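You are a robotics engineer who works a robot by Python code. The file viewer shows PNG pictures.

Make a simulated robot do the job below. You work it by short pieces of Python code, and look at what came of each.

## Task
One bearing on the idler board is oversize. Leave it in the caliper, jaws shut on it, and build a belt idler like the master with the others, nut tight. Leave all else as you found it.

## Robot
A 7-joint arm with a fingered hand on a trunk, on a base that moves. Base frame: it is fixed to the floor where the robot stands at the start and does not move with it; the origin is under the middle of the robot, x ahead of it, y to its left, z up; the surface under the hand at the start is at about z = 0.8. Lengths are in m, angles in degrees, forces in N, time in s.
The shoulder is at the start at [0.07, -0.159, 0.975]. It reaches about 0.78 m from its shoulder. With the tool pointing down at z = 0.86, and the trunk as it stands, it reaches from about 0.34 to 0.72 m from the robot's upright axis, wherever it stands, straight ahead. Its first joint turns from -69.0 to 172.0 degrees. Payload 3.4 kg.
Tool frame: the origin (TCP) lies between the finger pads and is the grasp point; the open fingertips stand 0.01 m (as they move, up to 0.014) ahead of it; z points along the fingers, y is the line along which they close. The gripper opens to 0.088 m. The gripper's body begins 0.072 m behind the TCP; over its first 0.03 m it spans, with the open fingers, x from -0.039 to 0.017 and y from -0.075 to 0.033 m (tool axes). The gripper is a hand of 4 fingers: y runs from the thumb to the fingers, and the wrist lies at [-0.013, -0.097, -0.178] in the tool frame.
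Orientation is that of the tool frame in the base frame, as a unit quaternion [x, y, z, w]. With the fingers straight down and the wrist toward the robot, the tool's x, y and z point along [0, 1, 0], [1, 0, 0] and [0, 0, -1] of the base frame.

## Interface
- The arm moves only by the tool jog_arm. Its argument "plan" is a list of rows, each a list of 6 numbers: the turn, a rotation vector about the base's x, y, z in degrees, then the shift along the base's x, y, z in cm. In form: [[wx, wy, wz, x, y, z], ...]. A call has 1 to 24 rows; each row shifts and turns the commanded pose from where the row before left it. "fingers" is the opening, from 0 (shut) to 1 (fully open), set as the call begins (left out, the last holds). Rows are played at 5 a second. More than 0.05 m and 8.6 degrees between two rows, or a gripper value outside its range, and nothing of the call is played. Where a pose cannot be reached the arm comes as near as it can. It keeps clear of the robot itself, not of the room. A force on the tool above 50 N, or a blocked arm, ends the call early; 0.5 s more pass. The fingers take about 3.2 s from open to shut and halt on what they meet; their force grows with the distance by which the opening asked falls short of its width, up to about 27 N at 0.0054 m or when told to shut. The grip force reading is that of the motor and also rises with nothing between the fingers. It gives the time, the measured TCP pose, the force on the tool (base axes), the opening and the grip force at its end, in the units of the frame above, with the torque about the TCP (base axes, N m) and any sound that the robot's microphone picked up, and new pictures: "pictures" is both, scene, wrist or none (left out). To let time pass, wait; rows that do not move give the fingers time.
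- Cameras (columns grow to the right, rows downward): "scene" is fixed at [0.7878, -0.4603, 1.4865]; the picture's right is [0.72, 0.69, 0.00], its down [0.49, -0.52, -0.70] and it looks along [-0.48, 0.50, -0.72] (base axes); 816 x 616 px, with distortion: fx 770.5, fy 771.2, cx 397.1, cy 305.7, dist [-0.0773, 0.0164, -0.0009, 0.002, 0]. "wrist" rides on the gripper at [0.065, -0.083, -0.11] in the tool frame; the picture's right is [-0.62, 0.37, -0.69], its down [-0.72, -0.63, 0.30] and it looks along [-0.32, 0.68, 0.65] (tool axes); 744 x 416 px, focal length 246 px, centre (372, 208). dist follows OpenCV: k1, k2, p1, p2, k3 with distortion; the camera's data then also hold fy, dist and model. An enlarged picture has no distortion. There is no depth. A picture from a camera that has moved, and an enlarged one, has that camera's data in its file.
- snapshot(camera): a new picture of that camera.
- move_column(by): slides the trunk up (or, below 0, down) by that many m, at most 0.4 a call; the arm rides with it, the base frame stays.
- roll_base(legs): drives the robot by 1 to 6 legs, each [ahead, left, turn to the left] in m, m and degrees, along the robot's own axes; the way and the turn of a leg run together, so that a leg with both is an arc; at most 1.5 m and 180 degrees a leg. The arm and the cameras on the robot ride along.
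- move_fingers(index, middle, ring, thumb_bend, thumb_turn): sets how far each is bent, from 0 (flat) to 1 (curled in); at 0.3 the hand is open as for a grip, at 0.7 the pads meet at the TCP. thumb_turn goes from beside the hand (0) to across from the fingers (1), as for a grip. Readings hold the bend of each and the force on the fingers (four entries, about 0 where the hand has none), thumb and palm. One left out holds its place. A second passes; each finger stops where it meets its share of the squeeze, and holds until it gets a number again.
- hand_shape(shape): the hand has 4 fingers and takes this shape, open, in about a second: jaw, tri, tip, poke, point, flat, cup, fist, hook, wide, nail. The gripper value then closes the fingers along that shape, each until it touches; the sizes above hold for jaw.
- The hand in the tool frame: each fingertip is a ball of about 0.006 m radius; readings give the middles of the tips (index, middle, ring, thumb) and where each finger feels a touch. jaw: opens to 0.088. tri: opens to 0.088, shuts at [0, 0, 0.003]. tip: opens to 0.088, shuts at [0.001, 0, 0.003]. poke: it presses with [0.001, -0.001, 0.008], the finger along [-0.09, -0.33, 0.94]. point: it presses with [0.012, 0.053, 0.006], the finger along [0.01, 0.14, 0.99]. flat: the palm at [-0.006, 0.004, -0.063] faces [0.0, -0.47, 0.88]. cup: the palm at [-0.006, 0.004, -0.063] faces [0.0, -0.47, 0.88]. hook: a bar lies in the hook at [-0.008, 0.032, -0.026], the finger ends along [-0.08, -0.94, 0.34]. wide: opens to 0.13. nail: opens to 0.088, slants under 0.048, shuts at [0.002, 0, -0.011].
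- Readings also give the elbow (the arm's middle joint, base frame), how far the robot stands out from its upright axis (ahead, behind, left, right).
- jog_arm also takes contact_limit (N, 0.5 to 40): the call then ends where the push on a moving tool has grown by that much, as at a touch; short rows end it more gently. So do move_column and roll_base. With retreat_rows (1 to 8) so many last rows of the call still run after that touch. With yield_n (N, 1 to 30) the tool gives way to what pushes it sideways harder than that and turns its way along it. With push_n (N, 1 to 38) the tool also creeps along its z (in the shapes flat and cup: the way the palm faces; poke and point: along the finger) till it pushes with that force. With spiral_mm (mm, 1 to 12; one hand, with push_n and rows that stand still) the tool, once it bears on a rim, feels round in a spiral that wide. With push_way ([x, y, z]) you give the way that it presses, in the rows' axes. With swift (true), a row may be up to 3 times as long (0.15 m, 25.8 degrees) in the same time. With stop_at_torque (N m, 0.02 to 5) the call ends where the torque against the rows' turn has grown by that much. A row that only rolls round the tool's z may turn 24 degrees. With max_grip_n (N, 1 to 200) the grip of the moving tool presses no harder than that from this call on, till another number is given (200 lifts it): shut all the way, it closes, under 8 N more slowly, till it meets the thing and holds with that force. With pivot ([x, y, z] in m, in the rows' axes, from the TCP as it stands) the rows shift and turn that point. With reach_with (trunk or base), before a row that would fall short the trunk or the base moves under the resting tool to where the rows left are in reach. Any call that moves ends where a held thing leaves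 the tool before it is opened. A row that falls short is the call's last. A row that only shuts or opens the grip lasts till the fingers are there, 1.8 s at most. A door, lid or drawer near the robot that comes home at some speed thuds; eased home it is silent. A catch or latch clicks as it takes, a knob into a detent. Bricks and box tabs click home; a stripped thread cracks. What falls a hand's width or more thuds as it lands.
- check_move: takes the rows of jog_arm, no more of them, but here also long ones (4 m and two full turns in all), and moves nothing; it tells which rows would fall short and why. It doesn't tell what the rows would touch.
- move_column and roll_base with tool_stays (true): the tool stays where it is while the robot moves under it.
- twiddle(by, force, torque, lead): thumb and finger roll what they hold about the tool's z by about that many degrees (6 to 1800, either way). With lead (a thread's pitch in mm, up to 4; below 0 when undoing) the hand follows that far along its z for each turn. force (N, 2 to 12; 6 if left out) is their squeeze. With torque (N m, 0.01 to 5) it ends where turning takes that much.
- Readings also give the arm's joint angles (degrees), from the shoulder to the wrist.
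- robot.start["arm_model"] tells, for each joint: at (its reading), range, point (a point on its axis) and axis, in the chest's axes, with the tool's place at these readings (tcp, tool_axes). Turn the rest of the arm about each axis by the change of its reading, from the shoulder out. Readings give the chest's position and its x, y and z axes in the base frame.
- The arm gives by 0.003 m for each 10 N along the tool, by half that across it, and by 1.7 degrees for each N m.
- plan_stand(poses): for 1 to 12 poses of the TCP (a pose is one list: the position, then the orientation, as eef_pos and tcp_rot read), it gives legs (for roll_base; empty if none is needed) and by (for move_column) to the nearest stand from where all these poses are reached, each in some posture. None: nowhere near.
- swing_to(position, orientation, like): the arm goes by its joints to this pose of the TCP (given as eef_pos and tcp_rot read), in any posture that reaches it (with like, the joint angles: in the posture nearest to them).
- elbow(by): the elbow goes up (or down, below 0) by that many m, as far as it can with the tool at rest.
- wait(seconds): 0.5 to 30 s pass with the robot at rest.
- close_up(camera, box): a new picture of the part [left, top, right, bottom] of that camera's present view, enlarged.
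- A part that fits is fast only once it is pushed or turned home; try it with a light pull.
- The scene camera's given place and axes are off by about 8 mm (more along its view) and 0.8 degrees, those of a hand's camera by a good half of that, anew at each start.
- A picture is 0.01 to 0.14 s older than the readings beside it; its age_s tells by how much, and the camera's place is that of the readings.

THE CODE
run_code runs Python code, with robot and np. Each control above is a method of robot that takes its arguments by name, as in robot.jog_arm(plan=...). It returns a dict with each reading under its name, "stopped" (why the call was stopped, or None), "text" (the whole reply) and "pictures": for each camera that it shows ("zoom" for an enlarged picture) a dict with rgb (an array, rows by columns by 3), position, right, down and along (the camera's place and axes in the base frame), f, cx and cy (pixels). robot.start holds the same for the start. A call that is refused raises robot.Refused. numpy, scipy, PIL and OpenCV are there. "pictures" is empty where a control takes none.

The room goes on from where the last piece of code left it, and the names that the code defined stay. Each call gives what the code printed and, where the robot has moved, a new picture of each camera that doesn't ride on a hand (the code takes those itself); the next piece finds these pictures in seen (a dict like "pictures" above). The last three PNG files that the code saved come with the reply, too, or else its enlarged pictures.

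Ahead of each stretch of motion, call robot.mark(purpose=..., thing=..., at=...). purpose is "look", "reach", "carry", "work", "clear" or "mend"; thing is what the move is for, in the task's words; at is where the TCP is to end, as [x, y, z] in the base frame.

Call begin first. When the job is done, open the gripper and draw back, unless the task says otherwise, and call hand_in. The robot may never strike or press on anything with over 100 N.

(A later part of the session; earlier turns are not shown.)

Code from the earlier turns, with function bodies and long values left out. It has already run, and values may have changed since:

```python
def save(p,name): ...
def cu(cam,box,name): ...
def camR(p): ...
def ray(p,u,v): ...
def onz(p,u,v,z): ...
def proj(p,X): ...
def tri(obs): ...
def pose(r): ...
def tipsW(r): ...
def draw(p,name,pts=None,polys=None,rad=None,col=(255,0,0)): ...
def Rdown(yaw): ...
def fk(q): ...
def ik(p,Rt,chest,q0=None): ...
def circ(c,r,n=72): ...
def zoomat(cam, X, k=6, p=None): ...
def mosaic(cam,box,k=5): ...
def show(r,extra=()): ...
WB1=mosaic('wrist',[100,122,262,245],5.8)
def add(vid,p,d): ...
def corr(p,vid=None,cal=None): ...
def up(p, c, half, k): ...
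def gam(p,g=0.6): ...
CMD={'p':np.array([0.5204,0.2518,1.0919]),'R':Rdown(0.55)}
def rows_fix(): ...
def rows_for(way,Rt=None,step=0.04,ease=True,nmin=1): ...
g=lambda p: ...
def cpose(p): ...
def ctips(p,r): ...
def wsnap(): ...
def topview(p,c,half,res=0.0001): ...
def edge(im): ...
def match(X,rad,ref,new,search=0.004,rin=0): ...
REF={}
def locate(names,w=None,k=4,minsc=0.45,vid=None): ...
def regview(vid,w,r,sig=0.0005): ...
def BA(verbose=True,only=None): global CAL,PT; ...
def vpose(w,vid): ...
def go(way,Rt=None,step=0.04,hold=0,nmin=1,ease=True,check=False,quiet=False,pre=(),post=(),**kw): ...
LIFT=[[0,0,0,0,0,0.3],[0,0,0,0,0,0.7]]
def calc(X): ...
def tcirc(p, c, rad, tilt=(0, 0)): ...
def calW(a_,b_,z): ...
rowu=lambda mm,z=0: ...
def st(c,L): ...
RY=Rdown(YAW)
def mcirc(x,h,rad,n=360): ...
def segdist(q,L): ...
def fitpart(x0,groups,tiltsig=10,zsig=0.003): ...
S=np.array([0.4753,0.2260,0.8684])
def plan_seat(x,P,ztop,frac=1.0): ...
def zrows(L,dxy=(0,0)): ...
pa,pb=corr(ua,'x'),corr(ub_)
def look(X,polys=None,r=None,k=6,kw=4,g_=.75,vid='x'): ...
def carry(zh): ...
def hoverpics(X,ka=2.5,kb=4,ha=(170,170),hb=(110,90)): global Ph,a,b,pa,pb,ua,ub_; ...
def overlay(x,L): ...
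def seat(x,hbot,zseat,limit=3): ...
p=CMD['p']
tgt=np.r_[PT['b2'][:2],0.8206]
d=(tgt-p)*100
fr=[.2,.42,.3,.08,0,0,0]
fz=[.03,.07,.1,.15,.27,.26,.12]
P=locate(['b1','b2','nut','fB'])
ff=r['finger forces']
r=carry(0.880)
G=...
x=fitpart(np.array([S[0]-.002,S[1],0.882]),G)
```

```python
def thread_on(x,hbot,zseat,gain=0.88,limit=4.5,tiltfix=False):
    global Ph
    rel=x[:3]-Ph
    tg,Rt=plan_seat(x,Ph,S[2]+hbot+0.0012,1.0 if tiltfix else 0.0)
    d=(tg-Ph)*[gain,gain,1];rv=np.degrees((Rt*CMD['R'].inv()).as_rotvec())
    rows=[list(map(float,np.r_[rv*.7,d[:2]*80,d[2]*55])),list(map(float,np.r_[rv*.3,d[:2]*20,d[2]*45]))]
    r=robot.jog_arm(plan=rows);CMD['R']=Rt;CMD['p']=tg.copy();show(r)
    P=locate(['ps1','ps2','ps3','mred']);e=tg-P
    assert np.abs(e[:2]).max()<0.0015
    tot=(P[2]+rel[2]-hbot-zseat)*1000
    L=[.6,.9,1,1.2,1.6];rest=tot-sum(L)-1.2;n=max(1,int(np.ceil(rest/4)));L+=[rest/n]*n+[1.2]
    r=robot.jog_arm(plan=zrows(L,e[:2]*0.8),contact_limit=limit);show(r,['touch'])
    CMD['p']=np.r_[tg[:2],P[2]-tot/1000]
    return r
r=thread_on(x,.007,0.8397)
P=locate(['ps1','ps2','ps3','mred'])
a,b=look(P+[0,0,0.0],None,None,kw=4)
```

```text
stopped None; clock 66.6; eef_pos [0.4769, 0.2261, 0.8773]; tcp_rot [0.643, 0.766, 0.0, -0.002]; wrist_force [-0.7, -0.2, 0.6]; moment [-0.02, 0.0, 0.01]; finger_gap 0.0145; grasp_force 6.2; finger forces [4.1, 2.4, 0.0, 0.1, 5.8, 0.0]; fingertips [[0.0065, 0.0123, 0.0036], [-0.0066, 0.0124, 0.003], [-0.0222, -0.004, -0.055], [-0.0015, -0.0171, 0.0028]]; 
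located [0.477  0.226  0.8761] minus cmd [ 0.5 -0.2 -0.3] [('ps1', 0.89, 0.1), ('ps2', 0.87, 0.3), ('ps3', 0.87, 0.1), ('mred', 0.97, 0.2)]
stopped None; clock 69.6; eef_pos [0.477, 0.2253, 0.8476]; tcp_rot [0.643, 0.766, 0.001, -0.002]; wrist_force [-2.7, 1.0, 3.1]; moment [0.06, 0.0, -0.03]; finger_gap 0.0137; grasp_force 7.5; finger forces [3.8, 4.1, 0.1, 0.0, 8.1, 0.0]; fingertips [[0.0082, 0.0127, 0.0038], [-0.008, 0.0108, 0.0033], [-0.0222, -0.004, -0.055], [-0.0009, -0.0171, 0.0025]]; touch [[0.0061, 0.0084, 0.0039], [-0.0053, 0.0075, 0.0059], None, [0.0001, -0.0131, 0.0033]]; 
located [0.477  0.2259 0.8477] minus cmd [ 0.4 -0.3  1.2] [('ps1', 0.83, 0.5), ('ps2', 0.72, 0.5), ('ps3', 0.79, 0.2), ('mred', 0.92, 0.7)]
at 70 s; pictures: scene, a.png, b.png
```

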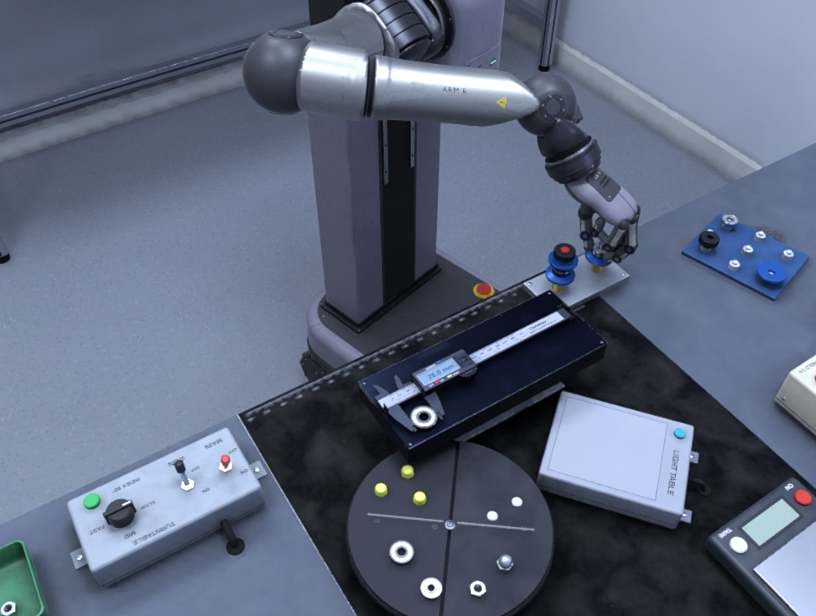

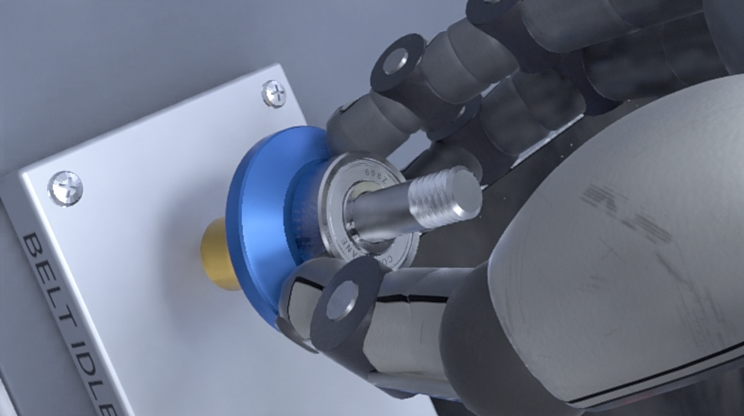

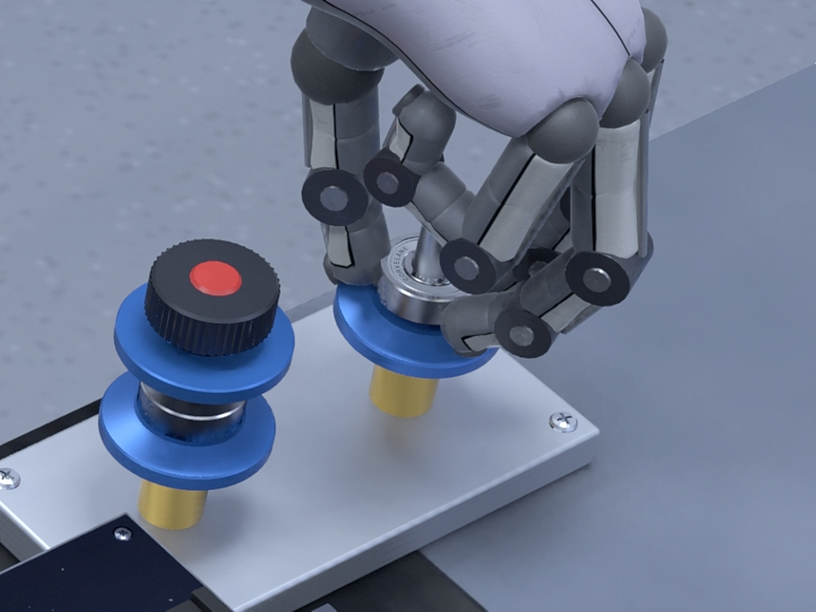

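```python
p=CMD['p'].copy()+[0.0003,0,0.0003];CMD['p']=p.copy()
robot.mark(purpose='clear',thing='first bearing',at=[float(p[0]),float(p[1]),0.89])
r=go([p+[0,0,.0005]],fingers=0.31,quiet=True); print(r['finger_gap'],r['finger forces'],r['clock'])
assert r['finger_gap']>0.022
tgt=np.r_[PT['b1'][:2],0.8206]+[0.0004,0,0]
robot.mark(purpose='reach',thing='second bearing',at=[float(x) for x in tgt])
r=go([[p[0],p[1],0.912],[tgt[0]-0.006,tgt[1]-0.014,0.878],[tgt[0],tgt[1],0.834]],RY,pre=[[0,0,0,0,0,0.8],[0,0,0,0,0,1.8]])
P=locate(['b1','nut'])
zz=zoomat('scene',[0.467,0.195,0.845],6);draw(corr(gam(zz,.8)),'c.png',None,[circ([S[0],S[1],0.8458],.011)])
a,b=look(PT['b1']+[0,0,0.004],[circ(PT['b1'],.0107)],r,kw=3)
```

```text
0.0271 [0.0, 0.0, 0.1, 0.0, 0.0, 0.0] 71.1
stopped None; clock 73.8; eef_pos [0.5622, 0.4268, 0.8328]; tcp_rot [0.643, 0.766, 0.0, -0.002]; wrist_force [-0.7, -0.7, -0.2]; moment [0.03, -0.03, 0.01]; finger_gap 0.0269; grasp_force 0.1; finger forces [0.0, 0.0, 0.1, 0.0, 0.0, 0.0]; fingertips [[0.0074, 0.0192, 0.003], [-0.0073, 0.0186, 0.0031], [-0.0215, -0.0057, -0.0455], [-0.0002, -0.021, 0.0024]]; touch None; mean force None; 
  read-cmd mm [ 2.3  0.8 -1.2] deg [ 0.15  0.18 -0.02]
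located [0.5616 0.4264 0.8326] minus cmd [ 1.7  0.4 -1.4] [('b1', 0.53, 0.5), ('nut', 0.8, 0.6)]
tips [[0.5792 0.437  0.8295]
 [0.5812 0.4224 0.8294]
 [0.5409 0.4226 0.8302]]
at 74 s; pictures: scene, c.png, a.png, b.png
```

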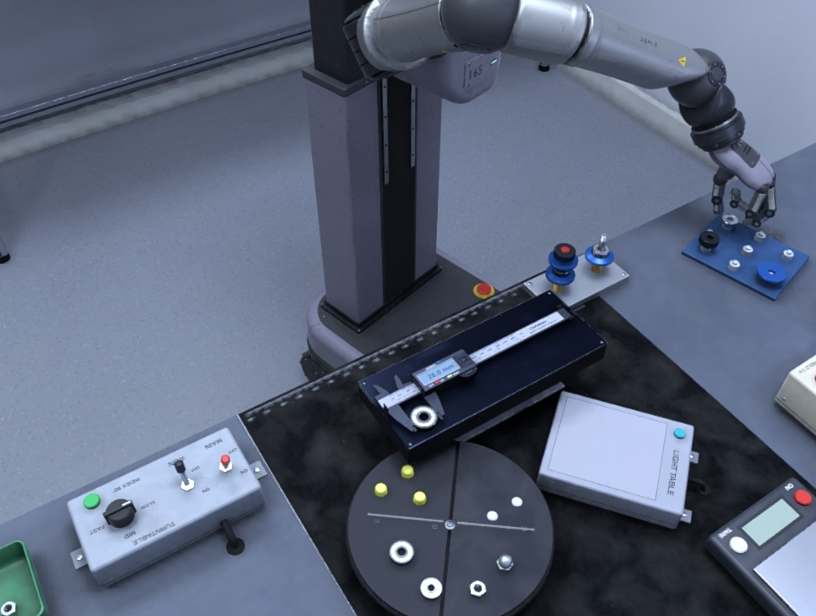

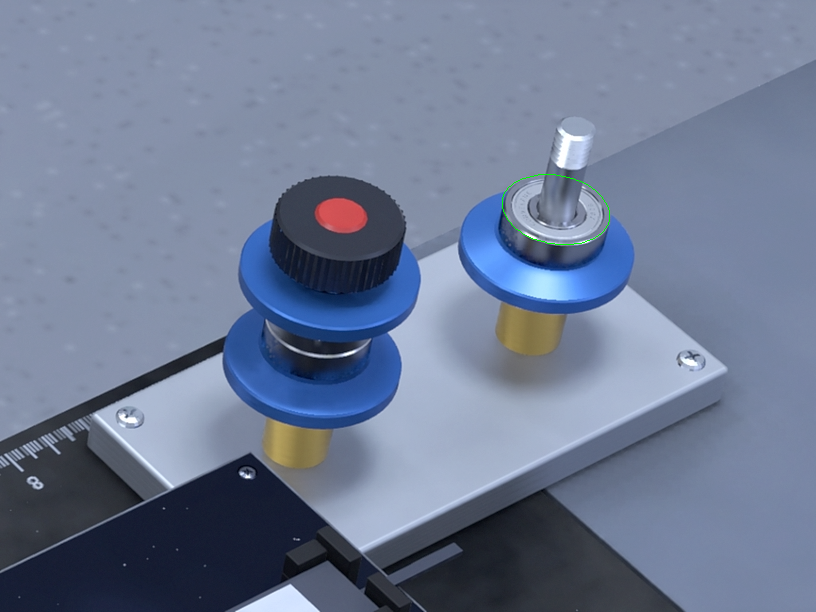

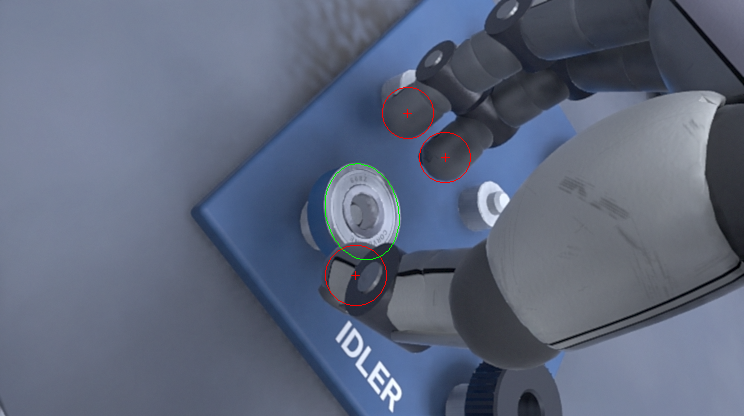

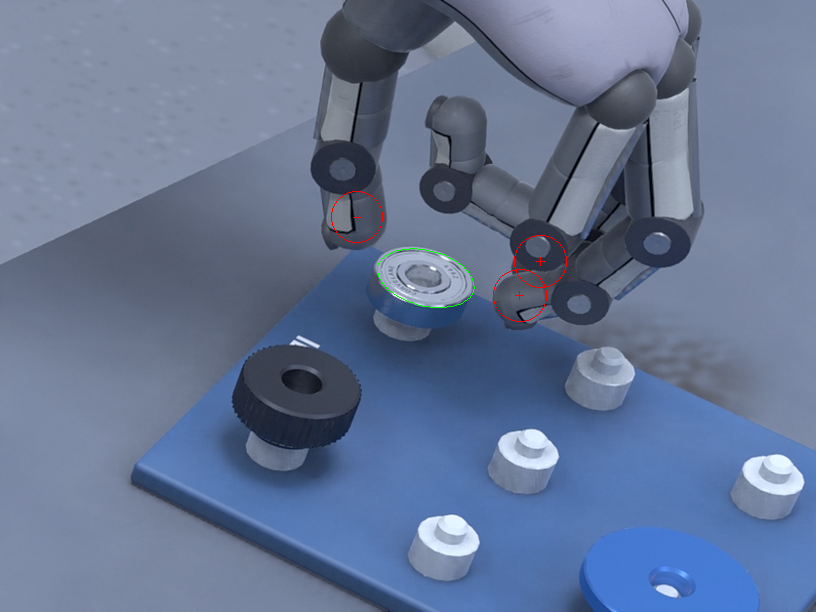

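```python
CMD['p']=CMD['p']+0.8*(P-CMD['p'])
r=go([tgt],step=0.006)
P=locate(['b1','nut'])
assert np.abs(P-tgt).max()<0.0018
CMD['p']=CMD['p']+0.7*(P-CMD['p'])
r=go([tgt],fingers=0.0,max_grip_n=8,hold=3)
ff=r['finger forces'];assert min(ff[0],ff[1],ff[4])>1.5 and 0.012<r['finger_gap']<0.021
robot.mark(purpose='carry',thing='second bearing',at=[float(S[0]),float(S[1]),0.854])
def carry(zh,off=(0,0)):
    p=CMD['p'];X,Y=S[0]+off[0],S[1]+off[1]
    return go([[p[0],p[1],0.878],[X+0.008,Y+0.012,zh+0.024],[X,Y,zh]],pre=LIFT,step=0.035)
r=carry(0.880,(0.0012,0))
hoverpics(np.array([S[0],S[1],0.876]),ka=3.2,kb=5,ha=(135,125),hb=(80,70))
```

```text
stopped None; clock 74.7; eef_pos [0.5598, 0.4249, 0.8213]; tcp_rot [0.643, 0.766, 0.001, -0.003]; wrist_force [0.5, -0.2, 0.0]; moment [-0.01, -0.02, 0.03]; finger_gap 0.0269; grasp_force 0.1; finger forces [0.0, 0.0, 0.0, 0.0, 0.1, 0.0]; fingertips [[0.0074, 0.0192, 0.003], [-0.0073, 0.0186, 0.0031], [-0.0215, -0.0057, -0.0455], [-0.0002, -0.021, 0.0024]]; touch None; mean force None; 
  read-cmd mm [-0.1 -1.1  0.7] deg [ 0.31  0.19 -0.02]
located [0.5607 0.4251 0.8209] minus cmd [ 0.8 -0.9  0.3] [('b1', 0.63, 0.4), ('nut', 0.79, 0.5)]
stopped None; clock 77.0; eef_pos [0.5599, 0.4265, 0.8209]; tcp_rot [0.643, 0.766, 0.0, -0.002]; wrist_force [-1.2, 0.2, -0.4]; moment [0.0, -0.01, 0.0]; finger_gap 0.0141; grasp_force 7.9; finger forces [4.5, 2.9, 0.0, 0.0, 7.3, 0.0]; fingertips [[0.008, 0.0109, 0.0043], [-0.0069, 0.0112, 0.0032], [-0.0216, -0.0046, -0.0537], [-0.0013, -0.0171, 0.0022]]; touch [[0.0057, 0.0079, 0.004], [-0.0046, 0.0082, 0.0028], None, [0.0007, -0.0123, 0.0022]]; mean force [0.15, 0.15, 0.11]; 
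  read-cmd mm [0.  0.5 0.3] deg [ 0.15  0.18 -0.02]
stopped None; clock 79.8; eef_pos [0.4739, 0.2251, 0.8806]; tcp_rot [0.643, 0.766, 0.001, -0.002]; wrist_force [-0.7, 0.5, 0.0]; moment [0.02, -0.01, 0.01]; finger_gap 0.0134; grasp_force 7.9; finger forces [5.1, 3.3, 0.0, 0.0, 8.1, 0.0]; fingertips [[0.008, 0.0109, 0.0043], [-0.0069, 0.0112, 0.0032], [-0.0211, -0.0041, -0.0554], [-0.0013, -0.0171, 0.0022]]; touch [[0.007, 0.0081, 0.0041], [-0.0045, 0.0066, 0.0034], None, [0.0, -0.0112, 0.0021]]; mean force None; 
  read-cmd mm [-2.6 -0.9  0.6] deg [ 0.24  0.1  -0.02]
located [0.4742 0.2254 0.8802] minus cmd [-2.3 -0.6  0.2] [('ps1', 0.89, 0.1), ('ps2', 0.86, 0.4), ('ps3', 0.87, 0.1), ('mred', 0.96, 0.3)]
at 80 s; pictures: scene, a.png, b.png
```

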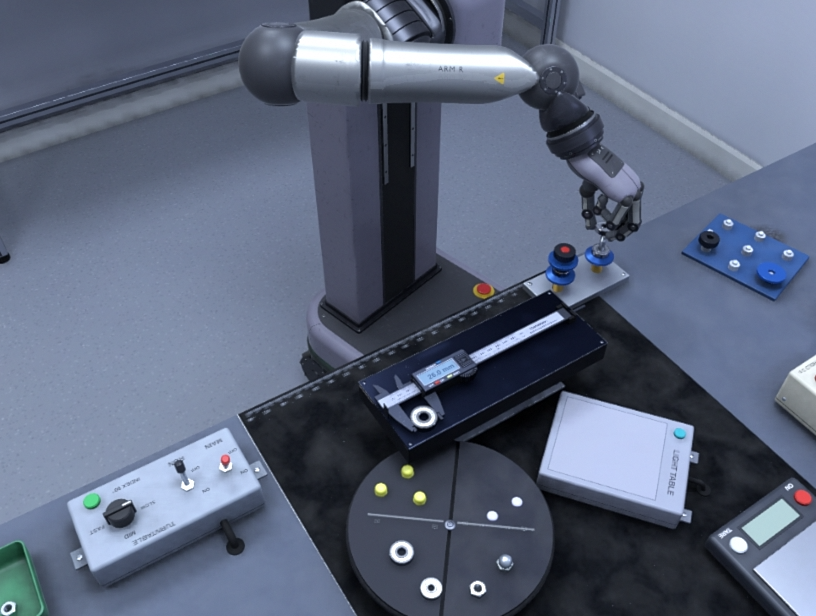

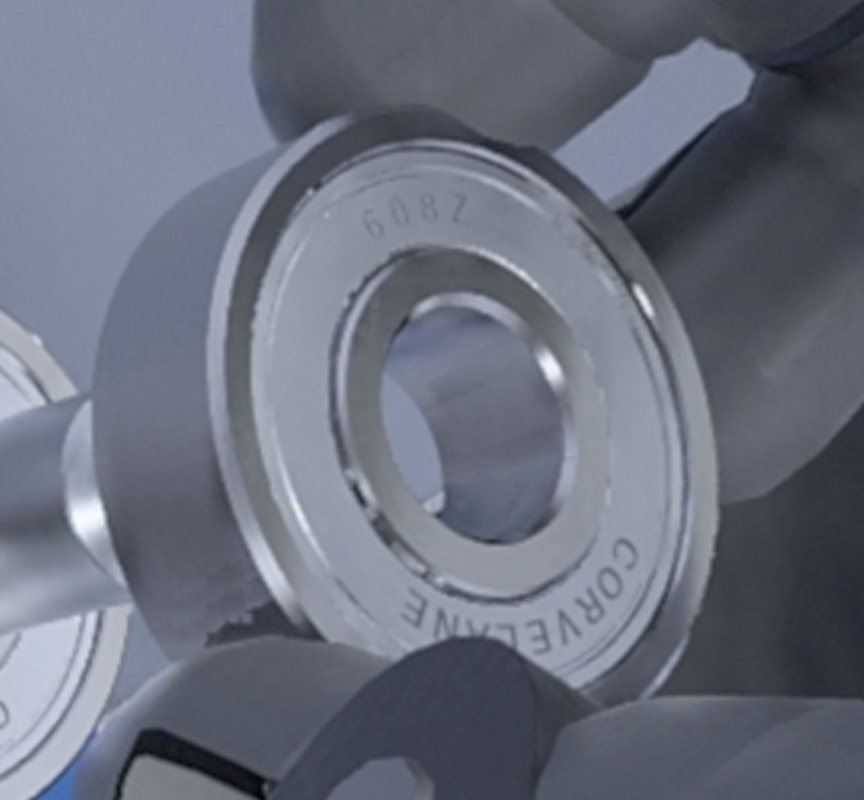

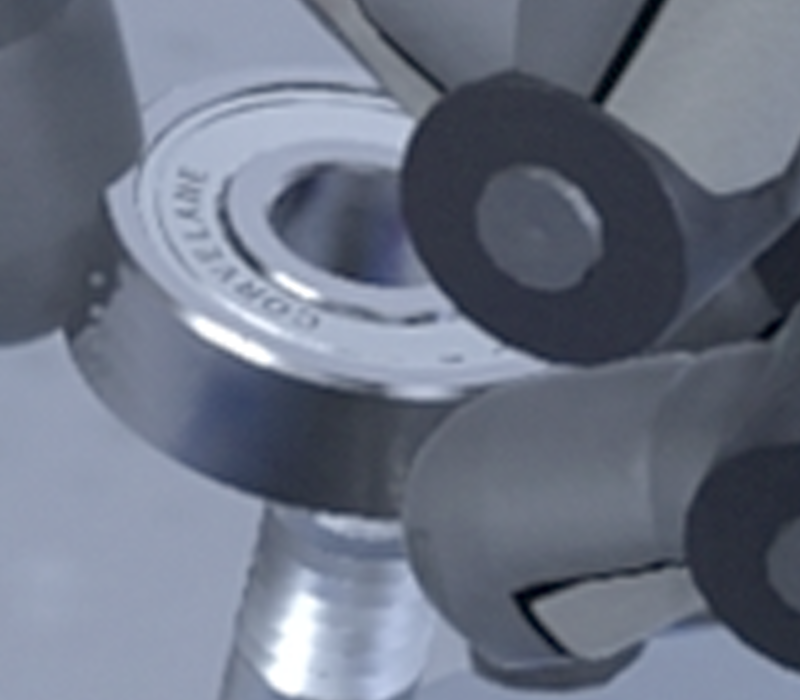

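```python
G=[(pa,.0004,.011,[(206,360),(240,212),(325,122),(610,205),(680,335),(720,510),(693,630),(255,575)]),(pa,.0066,.011,[(93,420),(120,280),(200,183),(135,610)]),
(pa,0,.0044,[(380,400),(455,293),(579,450),(503,545)]),
(pb,.0004,.011,[(106,210),(180,328),(290,383),(400,402)]),(pb,.0066,.011,[(66,335),(130,437),(270,504),(390,520)]),(pb,0,.0044,[(262,213),(350,154),(385,288)])]
x=fitpart(np.array([S[0]-.002,S[1],0.880]),G)
print((x[:3]-S)*1000,(x[:3]-Ph)*1000)
overlay(x,[(.0004,.011),(.0066,.011),(0,.0044)])
```

```text
part top [0.4725 0.2264 0.8808] tilt [-3.1  0.7] rms mm 0.142 sd [0.06 0.04 0.05] [0.5 0.5]
[-2.8385  0.3727 12.3772] [-1.6961  0.969   0.5272]
at 80 s; pictures: a.png, b.png
```

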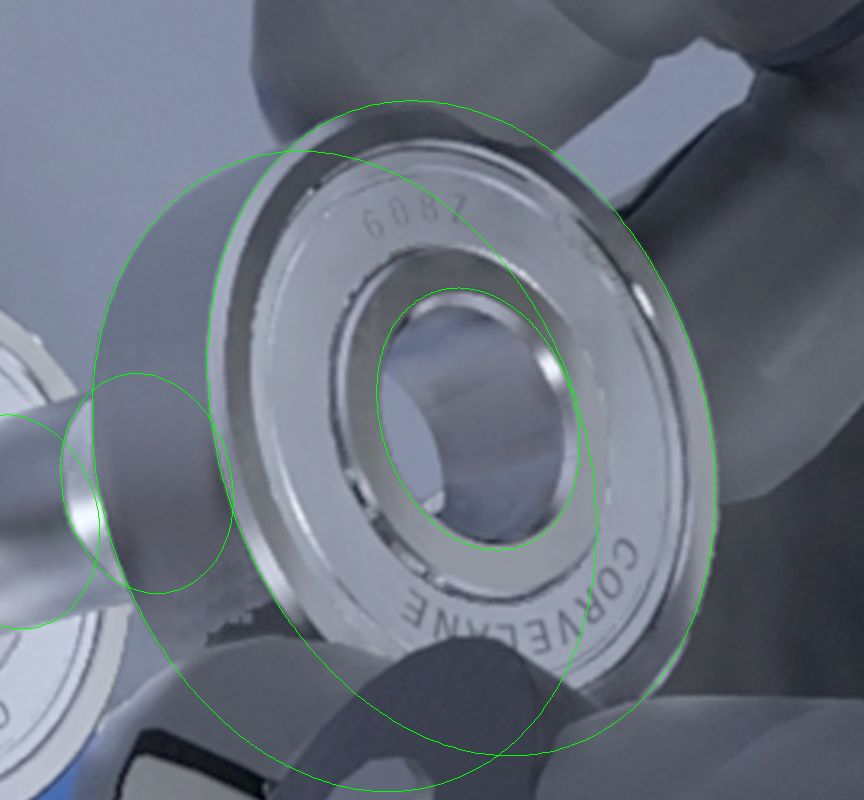

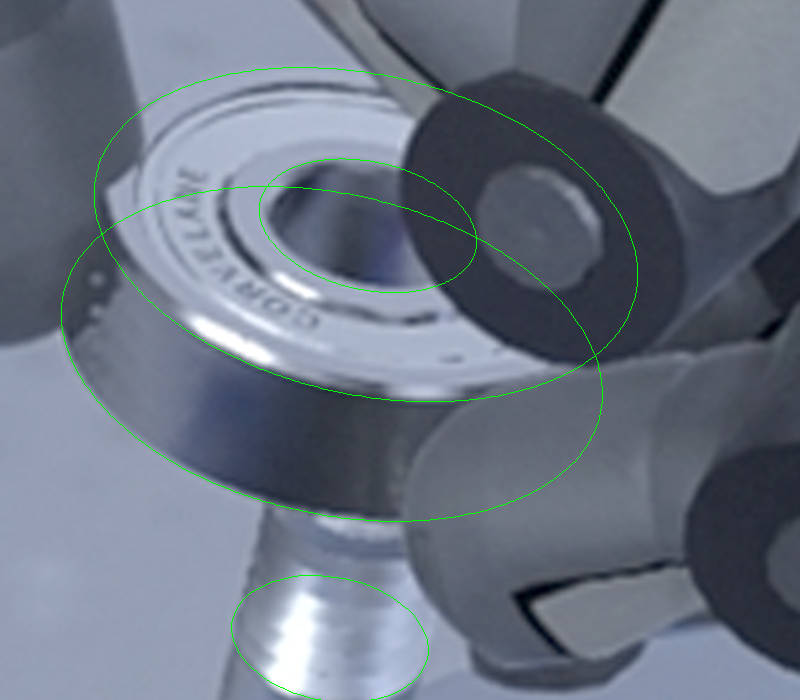

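```python
r=thread_on(x,.007,0.8462,gain=0.8,tiltfix=True)
P=locate(['ps1','ps2','ps3','mred'])
a,b=look(P+[0,0,0.0],None,None,kw=4)
```

```text
stopped None; clock 80.6; eef_pos [0.4764, 0.2242, 0.8757]; tcp_rot [0.644, 0.765, 0.023, -0.014]; wrist_force [0.7, 0.3, -0.5]; moment [0.01, 0.01, 0.0]; finger_gap 0.0134; grasp_force 7.8; finger forces [5.8, 3.0, 0.0, 0.0, 8.5, 0.1]; fingertips [[0.008, 0.0109, 0.0043], [-0.0069, 0.0112, 0.0032], [-0.0211, -0.0041, -0.0554], [-0.0004, -0.0167, 0.0026]]; 
located [0.477  0.2252 0.8761] minus cmd [0.  0.2 0. ] [('ps1', 0.9, 0.4), ('ps2', 0.82, 0.7), ('ps3', 0.89, 0.3), ('mred', 0.96, 1.1)]
stopped None; clock 83.4; eef_pos [0.477, 0.2248, 0.8519]; tcp_rot [0.643, 0.765, 0.023, -0.013]; wrist_force [0.5, -0.3, 1.6]; moment [0.0, 0.04, 0.01]; finger_gap 0.0129; grasp_force 8.3; finger forces [5.9, 2.7, 0.0, 0.1, 8.3, 0.0]; fingertips [[0.008, 0.0109, 0.0043], [-0.0082, 0.0103, 0.003], [-0.0211, -0.0041, -0.0554], [-0.0001, -0.0164, 0.0028]]; touch [[0.0065, 0.0077, 0.004], [-0.0048, 0.0072, 0.0032], None, [0.0004, -0.0126, 0.0031]]; 
located [0.4774 0.2254 0.8526] minus cmd [ 0.4  0.4 -0. ] [('ps1', 0.86, 0.3), ('ps2', 0.79, 0.4), ('ps3', 0.81, 0.3), ('mred', 0.94, 0.0)]
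at 83 s; pictures: scene, a.png, b.png
```

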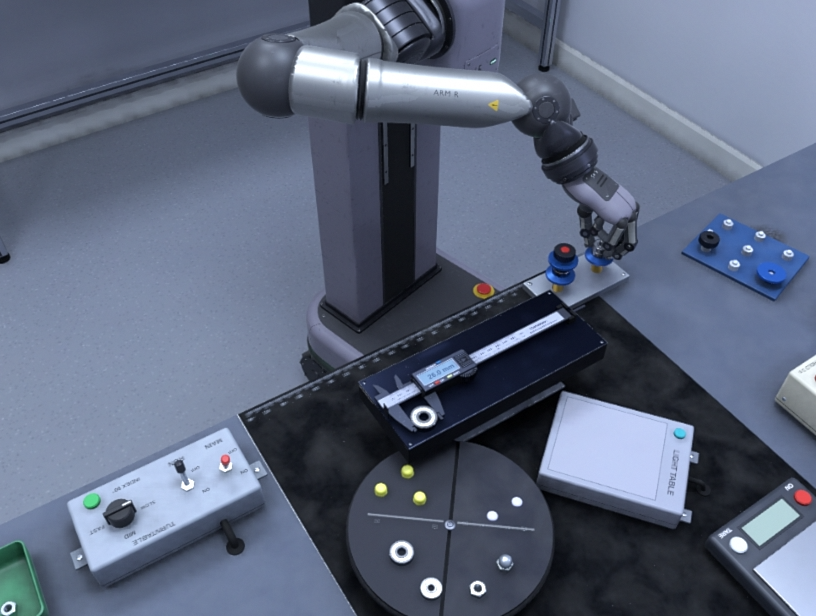

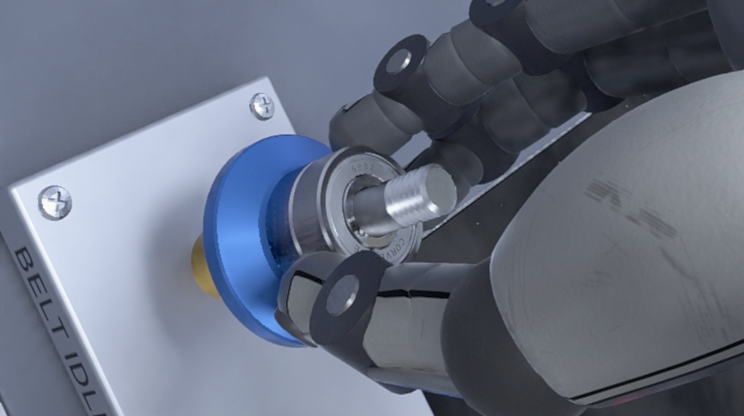

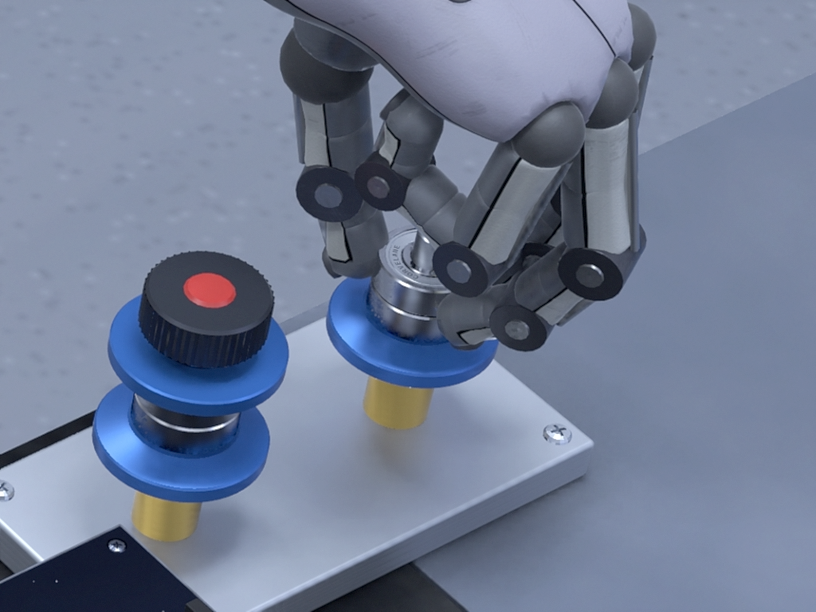

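```python
p=P.copy();CMD['p']=p.copy()
robot.mark(purpose='clear',thing='second bearing',at=[float(p[0]),float(p[1]),0.89])
r=go([p],fingers=0.30,quiet=True); print(r['finger_gap'],r['finger forces'],r['clock'])
assert r['finger_gap']>0.022 and max(r['finger forces'])<0.6
tgt=np.r_[PT['fB'][:2],0.8216]
robot.mark(purpose='reach',thing='upper flange',at=[float(x) for x in tgt])
r=go([[p[0],p[1],0.912],[tgt[0]-0.014,tgt[1]-0.010,0.878],[tgt[0]-0.001,tgt[1]-0.0005,0.837]],RY,fingers=0.48,pre=[[0,0,0,0,0,0.8],[0,0,0,0,0,1.6]])
P=locate(['fB','nut'])
zz=zoomat('scene',[0.467,0.195,0.845],6);draw(corr(gam(zz,.8)),'c.png',None,[circ([S[0],S[1],0.8528],.011)])
fb=PT['fB']
a=zoomat('wrist',fb,6,corr(wsnap()));b=zoomat('scene',fb,6)
ua=up(gam(a,.7),proj(corr(a,'x'),fb)[0]+[-10,10],(170,170),2.5);ub_=up(gam(b,.7),proj(corr(b),fb)[0]+[0,-20],(150,110),3)
pa,pb=corr(ua,'x'),corr(ub_)
P_,R_=vpose(wsnap(),'x');T=(P_+R_.apply(r['fingertips']))[[0,1,3]]
pl=st(fb,[(fb[2]-.0003,.018),(fb[2]-.0031,.018)])
draw(pa,'a.png',T,pl,rad=.006);draw(pb,'b.png',T,pl,rad=.006)
```

```text
0.026 [0.0, 0.1, 0.1, 0.0, 0.1, 0.0] 84.7
stopped None; clock 87.7; eef_pos [0.6449, 0.3676, 0.8372]; tcp_rot [0.643, 0.766, 0.002, 0.0]; wrist_force [0.0, 0.3, -0.3]; moment [-0.01, 0.0, 0.02]; finger_gap 0.0411; grasp_force 0.0; finger forces [0.0, 0.0, 0.1, 0.1, 0.0, 0.1]; fingertips [[0.008, 0.0263, 0.0036], [-0.0075, 0.0271, 0.0036], [-0.0207, -0.0062, -0.0467], [-0.0005, -0.027, 0.0029]]; touch None; mean force None; 
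  read-cmd mm [-0.5  2.9  0.2] deg [ 0.18 -0.15 -0.02]
skip nut 0.43
located [0.645  0.3667 0.8375] minus cmd [-0.3  2.1  0.5] [('fB', 0.64, 0.1)]
at 88 s; pictures: scene, c.png, a.png, b.png
```

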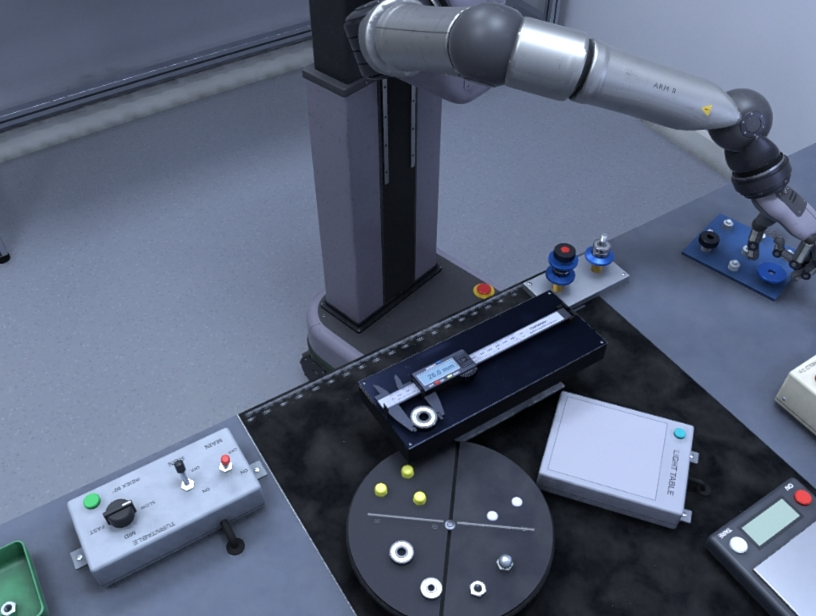

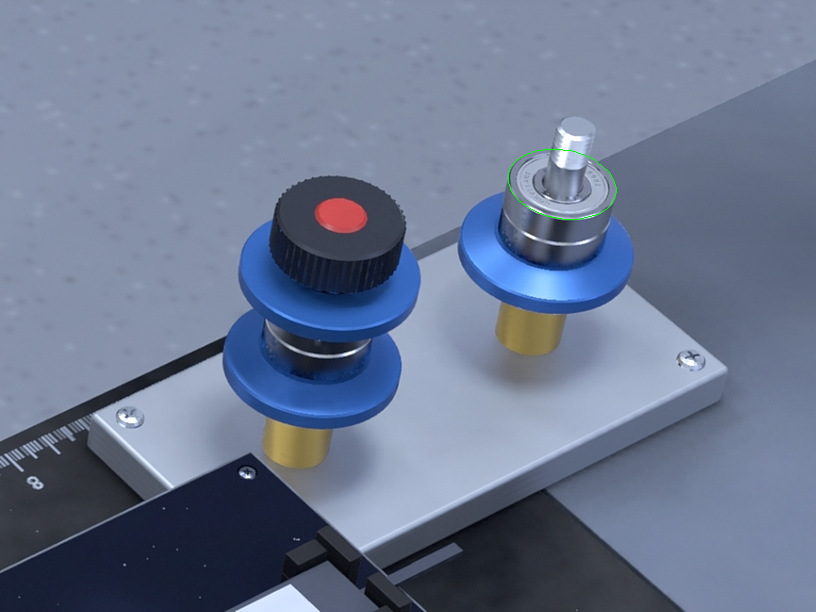

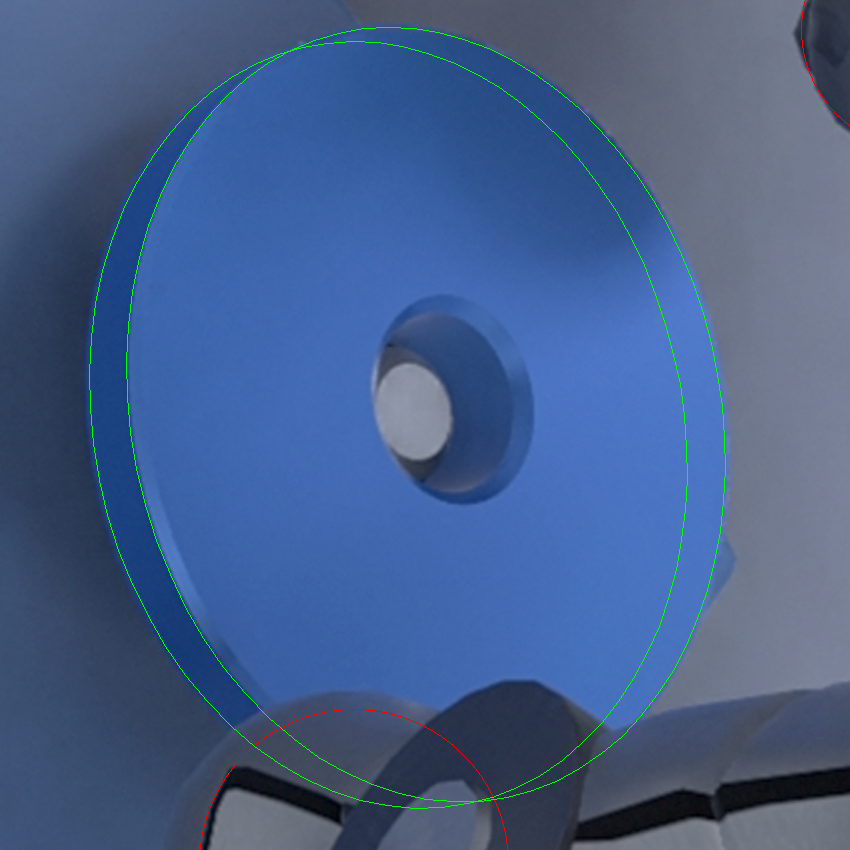

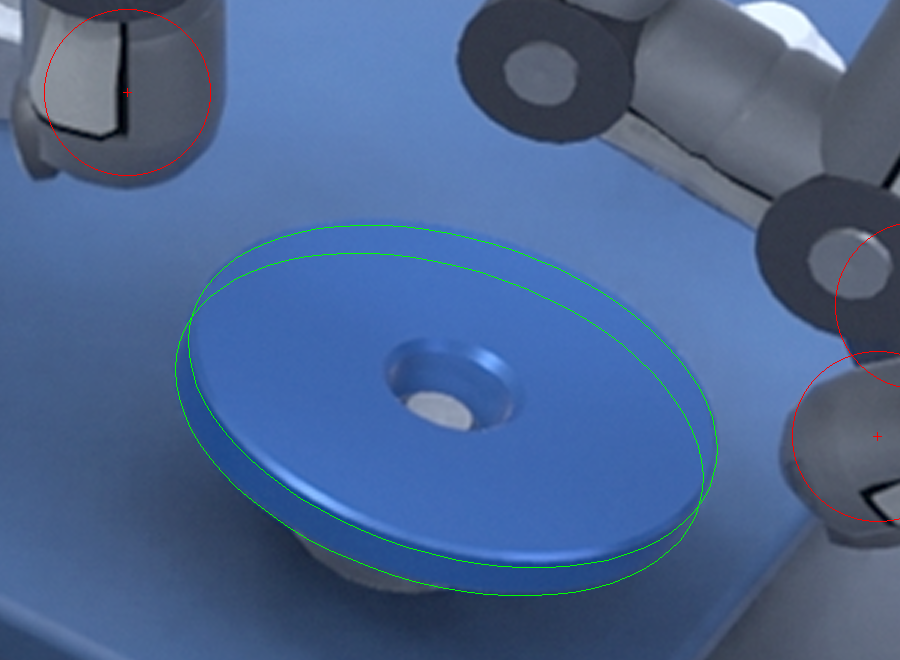

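```python
tgt=np.r_[PT['fB'][:2],0.8214]
CMD['p']=CMD['p']+0.8*(P-CMD['p'])
r=go([tgt],step=0.006)
P=locate(['fB','nut'])
a,b=look(fb,[circ(fb-[0,0,.0017],.018)],r,kw=3.5)
```

```text
stopped None; clock 88.9; eef_pos [0.6462, 0.3631, 0.8215]; tcp_rot [0.643, 0.766, 0.002, 0.0]; wrist_force [-0.2, 0.0, -0.1]; moment [0.07, 0.03, 0.02]; finger_gap 0.0411; grasp_force 0.1; finger forces [0.0, 0.1, 0.0, 0.0, 0.1, 0.1]; fingertips [[0.008, 0.0263, 0.0036], [-0.0075, 0.0271, 0.0036], [-0.0207, -0.0062, -0.0467], [-0.0005, -0.027, 0.0029]]; touch None; mean force None; 
  read-cmd mm [-0.2 -2.1  0.1] deg [ 0.18 -0.15 -0.02]
skip nut 0.44
located [0.6466 0.3626 0.8203] minus cmd [ 0.2 -2.5 -1.1] [('fB', 0.61, 0.1)]
tips [[0.6711 0.3751 0.8167]
 [0.6746 0.36   0.8167]
 [0.6201 0.3574 0.8174]]
at 89 s; pictures: scene, a.png, b.png
```

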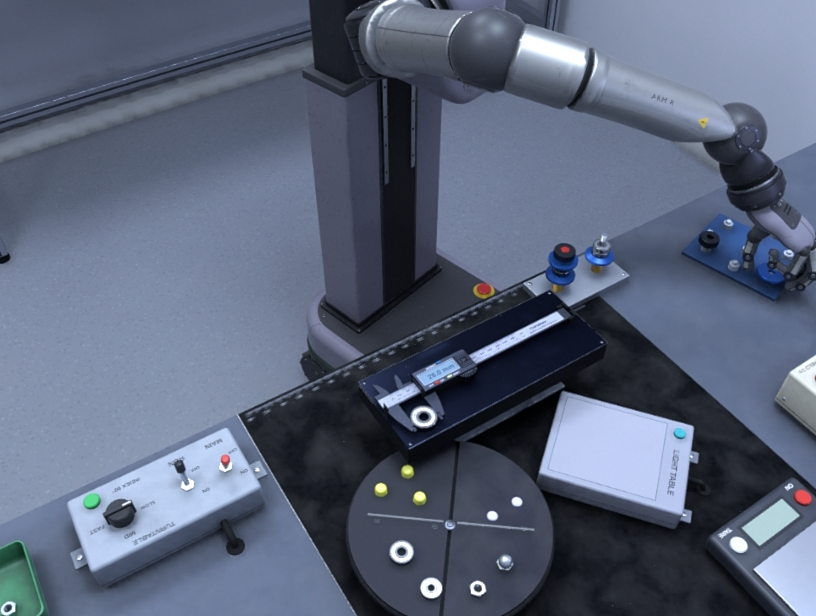

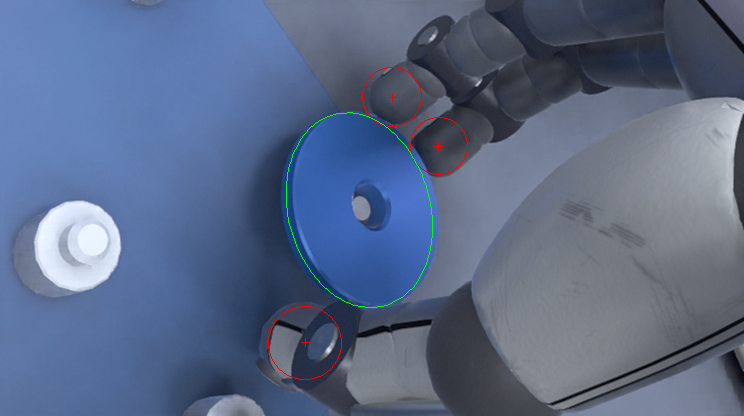

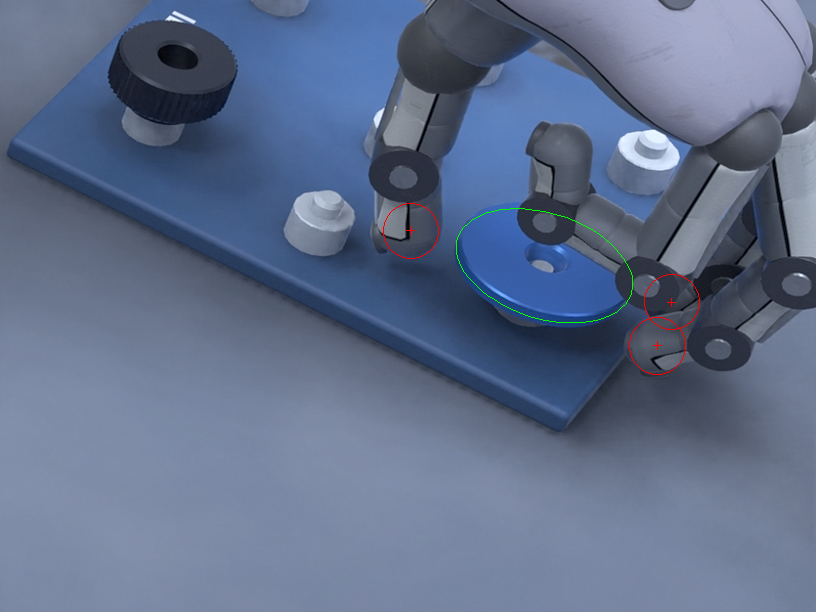

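```python
CMD['p']=tgt+[0,-0.0020,-0.0009]
r=go([tgt],fingers=0.43)
P=locate(['fB','nut'],minsc=.4)
assert np.abs(P-tgt).max()<0.0012
CMD['p']=CMD['p']+0.6*(P-CMD['p'])
r=go([tgt],fingers=0.0,max_grip_n=8,hold=3)
P=locate(['fB','nut'],minsc=.4)
a,b=look(fb,[circ(fb-[0,0,.0003],.018)],None,kw=4.5)
```

```text
stopped None; clock 89.5; eef_pos [0.6459, 0.3642, 0.8227]; tcp_rot [0.643, 0.766, 0.001, -0.001]; wrist_force [-0.3, -0.7, -0.1]; moment [0.03, 0.03, -0.02]; finger_gap 0.0365; grasp_force 0.0; finger forces [0.0, 0.0, 0.1, 0.1, 0.1, 0.0]; fingertips [[0.008, 0.0251, 0.0026], [-0.0081, 0.0247, 0.0023], [-0.0207, -0.0062, -0.0467], [0.0004, -0.0245, 0.0025]]; touch None; mean force None; 
  read-cmd mm [-0.5 -1.   1.3] deg [ 0.16  0.01 -0.02]
skip nut 0.38
located [0.6456 0.3645 0.8225] minus cmd [-0.7 -0.7  1.1] [('fB', 0.61, 0.1)]
stopped None; clock 91.2; eef_pos [0.6456, 0.3652, 0.8221]; tcp_rot [0.643, 0.766, 0.002, 0.0]; wrist_force [0.2, -0.5, 0.5]; moment [0.01, 0.0, 0.0]; finger_gap 0.0301; grasp_force 8.4; finger forces [3.5, 3.8, 0.1, 0.0, 7.2, 0.0]; fingertips [[0.0087, 0.0212, 0.0031], [-0.0084, 0.0195, 0.0029], [-0.0208, -0.0054, -0.0528], [-0.0002, -0.0217, 0.0016]]; touch [[0.0061, 0.0171, 0.0033], [-0.0062, 0.0174, 0.0032], None, [-0.0008, -0.0166, 0.0016]]; mean force [0.27, -0.33, 1.01]; 
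  read-cmd mm [-0.8  0.   0.7] deg [ 0.18 -0.15 -0.02]
skip nut 0.4
located [0.6456 0.3649 0.8222] minus cmd [-0.7 -0.3  0.8] [('fB', 0.6, 0.0)]
at 91 s; pictures: scene, a.png, b.png
```

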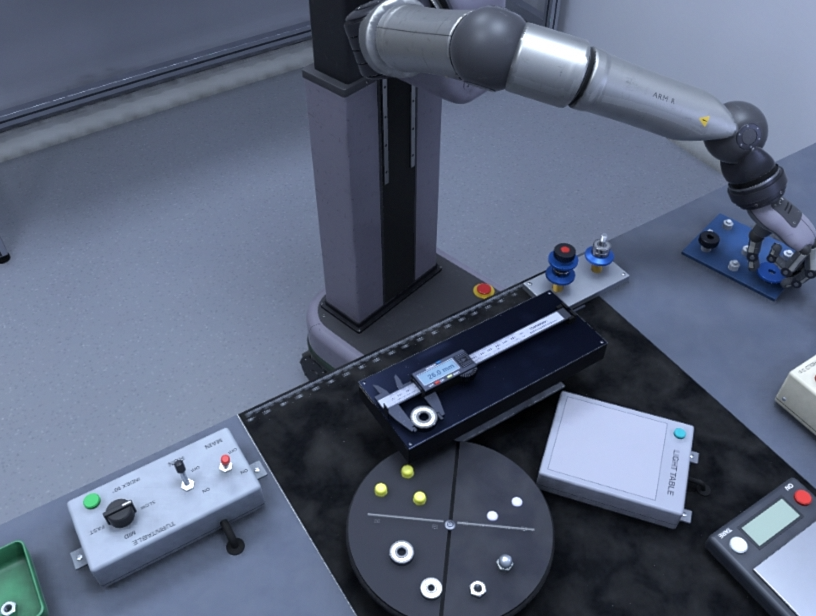

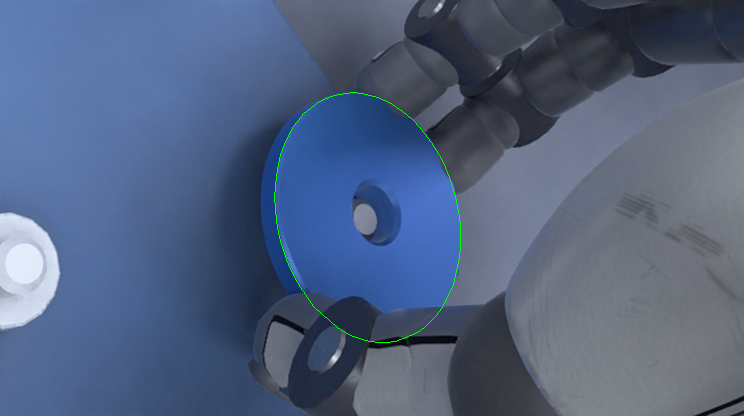

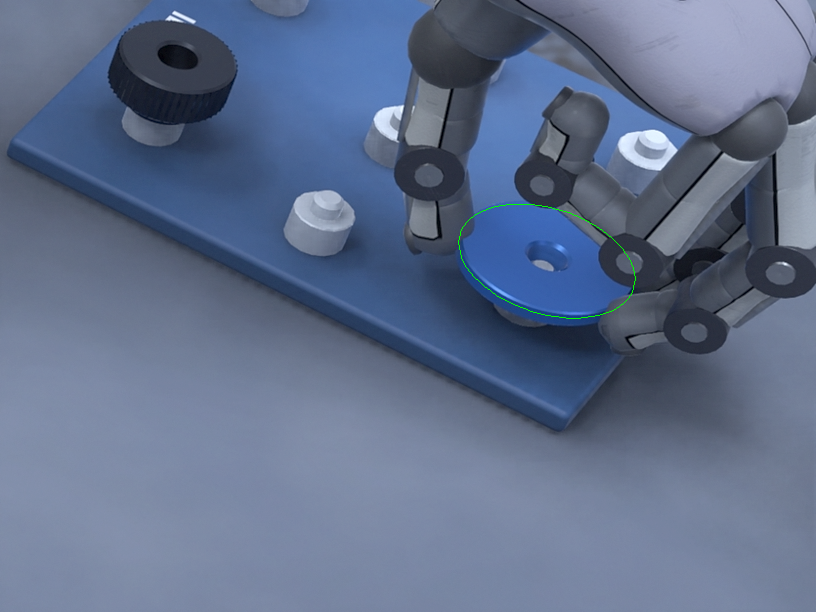

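```python
robot.mark(purpose='carry',thing='upper flange',at=[float(S[0]),float(S[1]),0.862])
CMD['p']=np.array([0.6459,0.3650,0.8218])
r=robot.jog_arm(plan=LIFT);show(r,['touch']);CMD['p']+= [0,0,0.01]
ff=r['finger forces'];assert min(ff[0],ff[1],ff[4])>2.5 and r['finger_gap']>0.028
assert abs(r['touch'][3][2]-r['fingertips'][3][2])<0.0016
p=CMD['p'];X,Y=S[0]+0.0003,S[1]
r=go([[p[0],p[1],0.872],[X+0.012,Y+0.010,0.906],[X,Y,0.883]],step=0.035)
hoverpics(np.array([S[0],S[1],0.879]))
```

```text
stopped None; clock 92.1; eef_pos [0.6471, 0.3657, 0.8324]; tcp_rot [0.643, 0.766, 0.002, 0.0]; wrist_force [-0.1, -0.1, 0.9]; moment [0.02, -0.01, -0.01]; finger_gap 0.03; grasp_force 8.5; finger forces [3.5, 3.5, 0.0, 0.0, 7.1, 0.0]; fingertips [[0.0087, 0.0212, 0.0031], [-0.0084, 0.0195, 0.0029], [-0.0209, -0.0047, -0.0539], [-0.0002, -0.0217, 0.0016]]; touch [[0.0055, 0.0175, 0.0033], [-0.0058, 0.0155, 0.0029], None, [-0.0002, -0.0186, 0.0019]]; 
stopped None; clock 95.0; eef_pos [0.4764, 0.2263, 0.8821]; tcp_rot [0.643, 0.766, 0.0, 0.0]; wrist_force [0.9, -0.3, -0.1]; moment [0.0, 0.03, -0.02]; finger_gap 0.0292; grasp_force 8.3; finger forces [4.0, 3.4, 0.0, 0.0, 7.5, 0.1]; fingertips [[0.0087, 0.0212, 0.0031], [-0.0084, 0.0195, 0.0029], [-0.0212, -0.0034, -0.055], [0.0003, -0.0223, 0.0021]]; touch [[0.0069, 0.0166, 0.0032], [-0.006, 0.016, 0.0026], None, [0.0011, -0.017, 0.0029]]; mean force None; 
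  read-cmd mm [ 0.8  0.3 -0.9] deg [ 0.    0.   -0.02]
located [0.4764 0.2263 0.8827] minus cmd [ 0.8  0.3 -0.3] [('ps1', 0.88, 0.3), ('ps2', 0.81, 0.2), ('ps3', 0.87, 0.2), ('mred', 0.95, 0.2)]
at 95 s; pictures: scene, a.png, b.png
```

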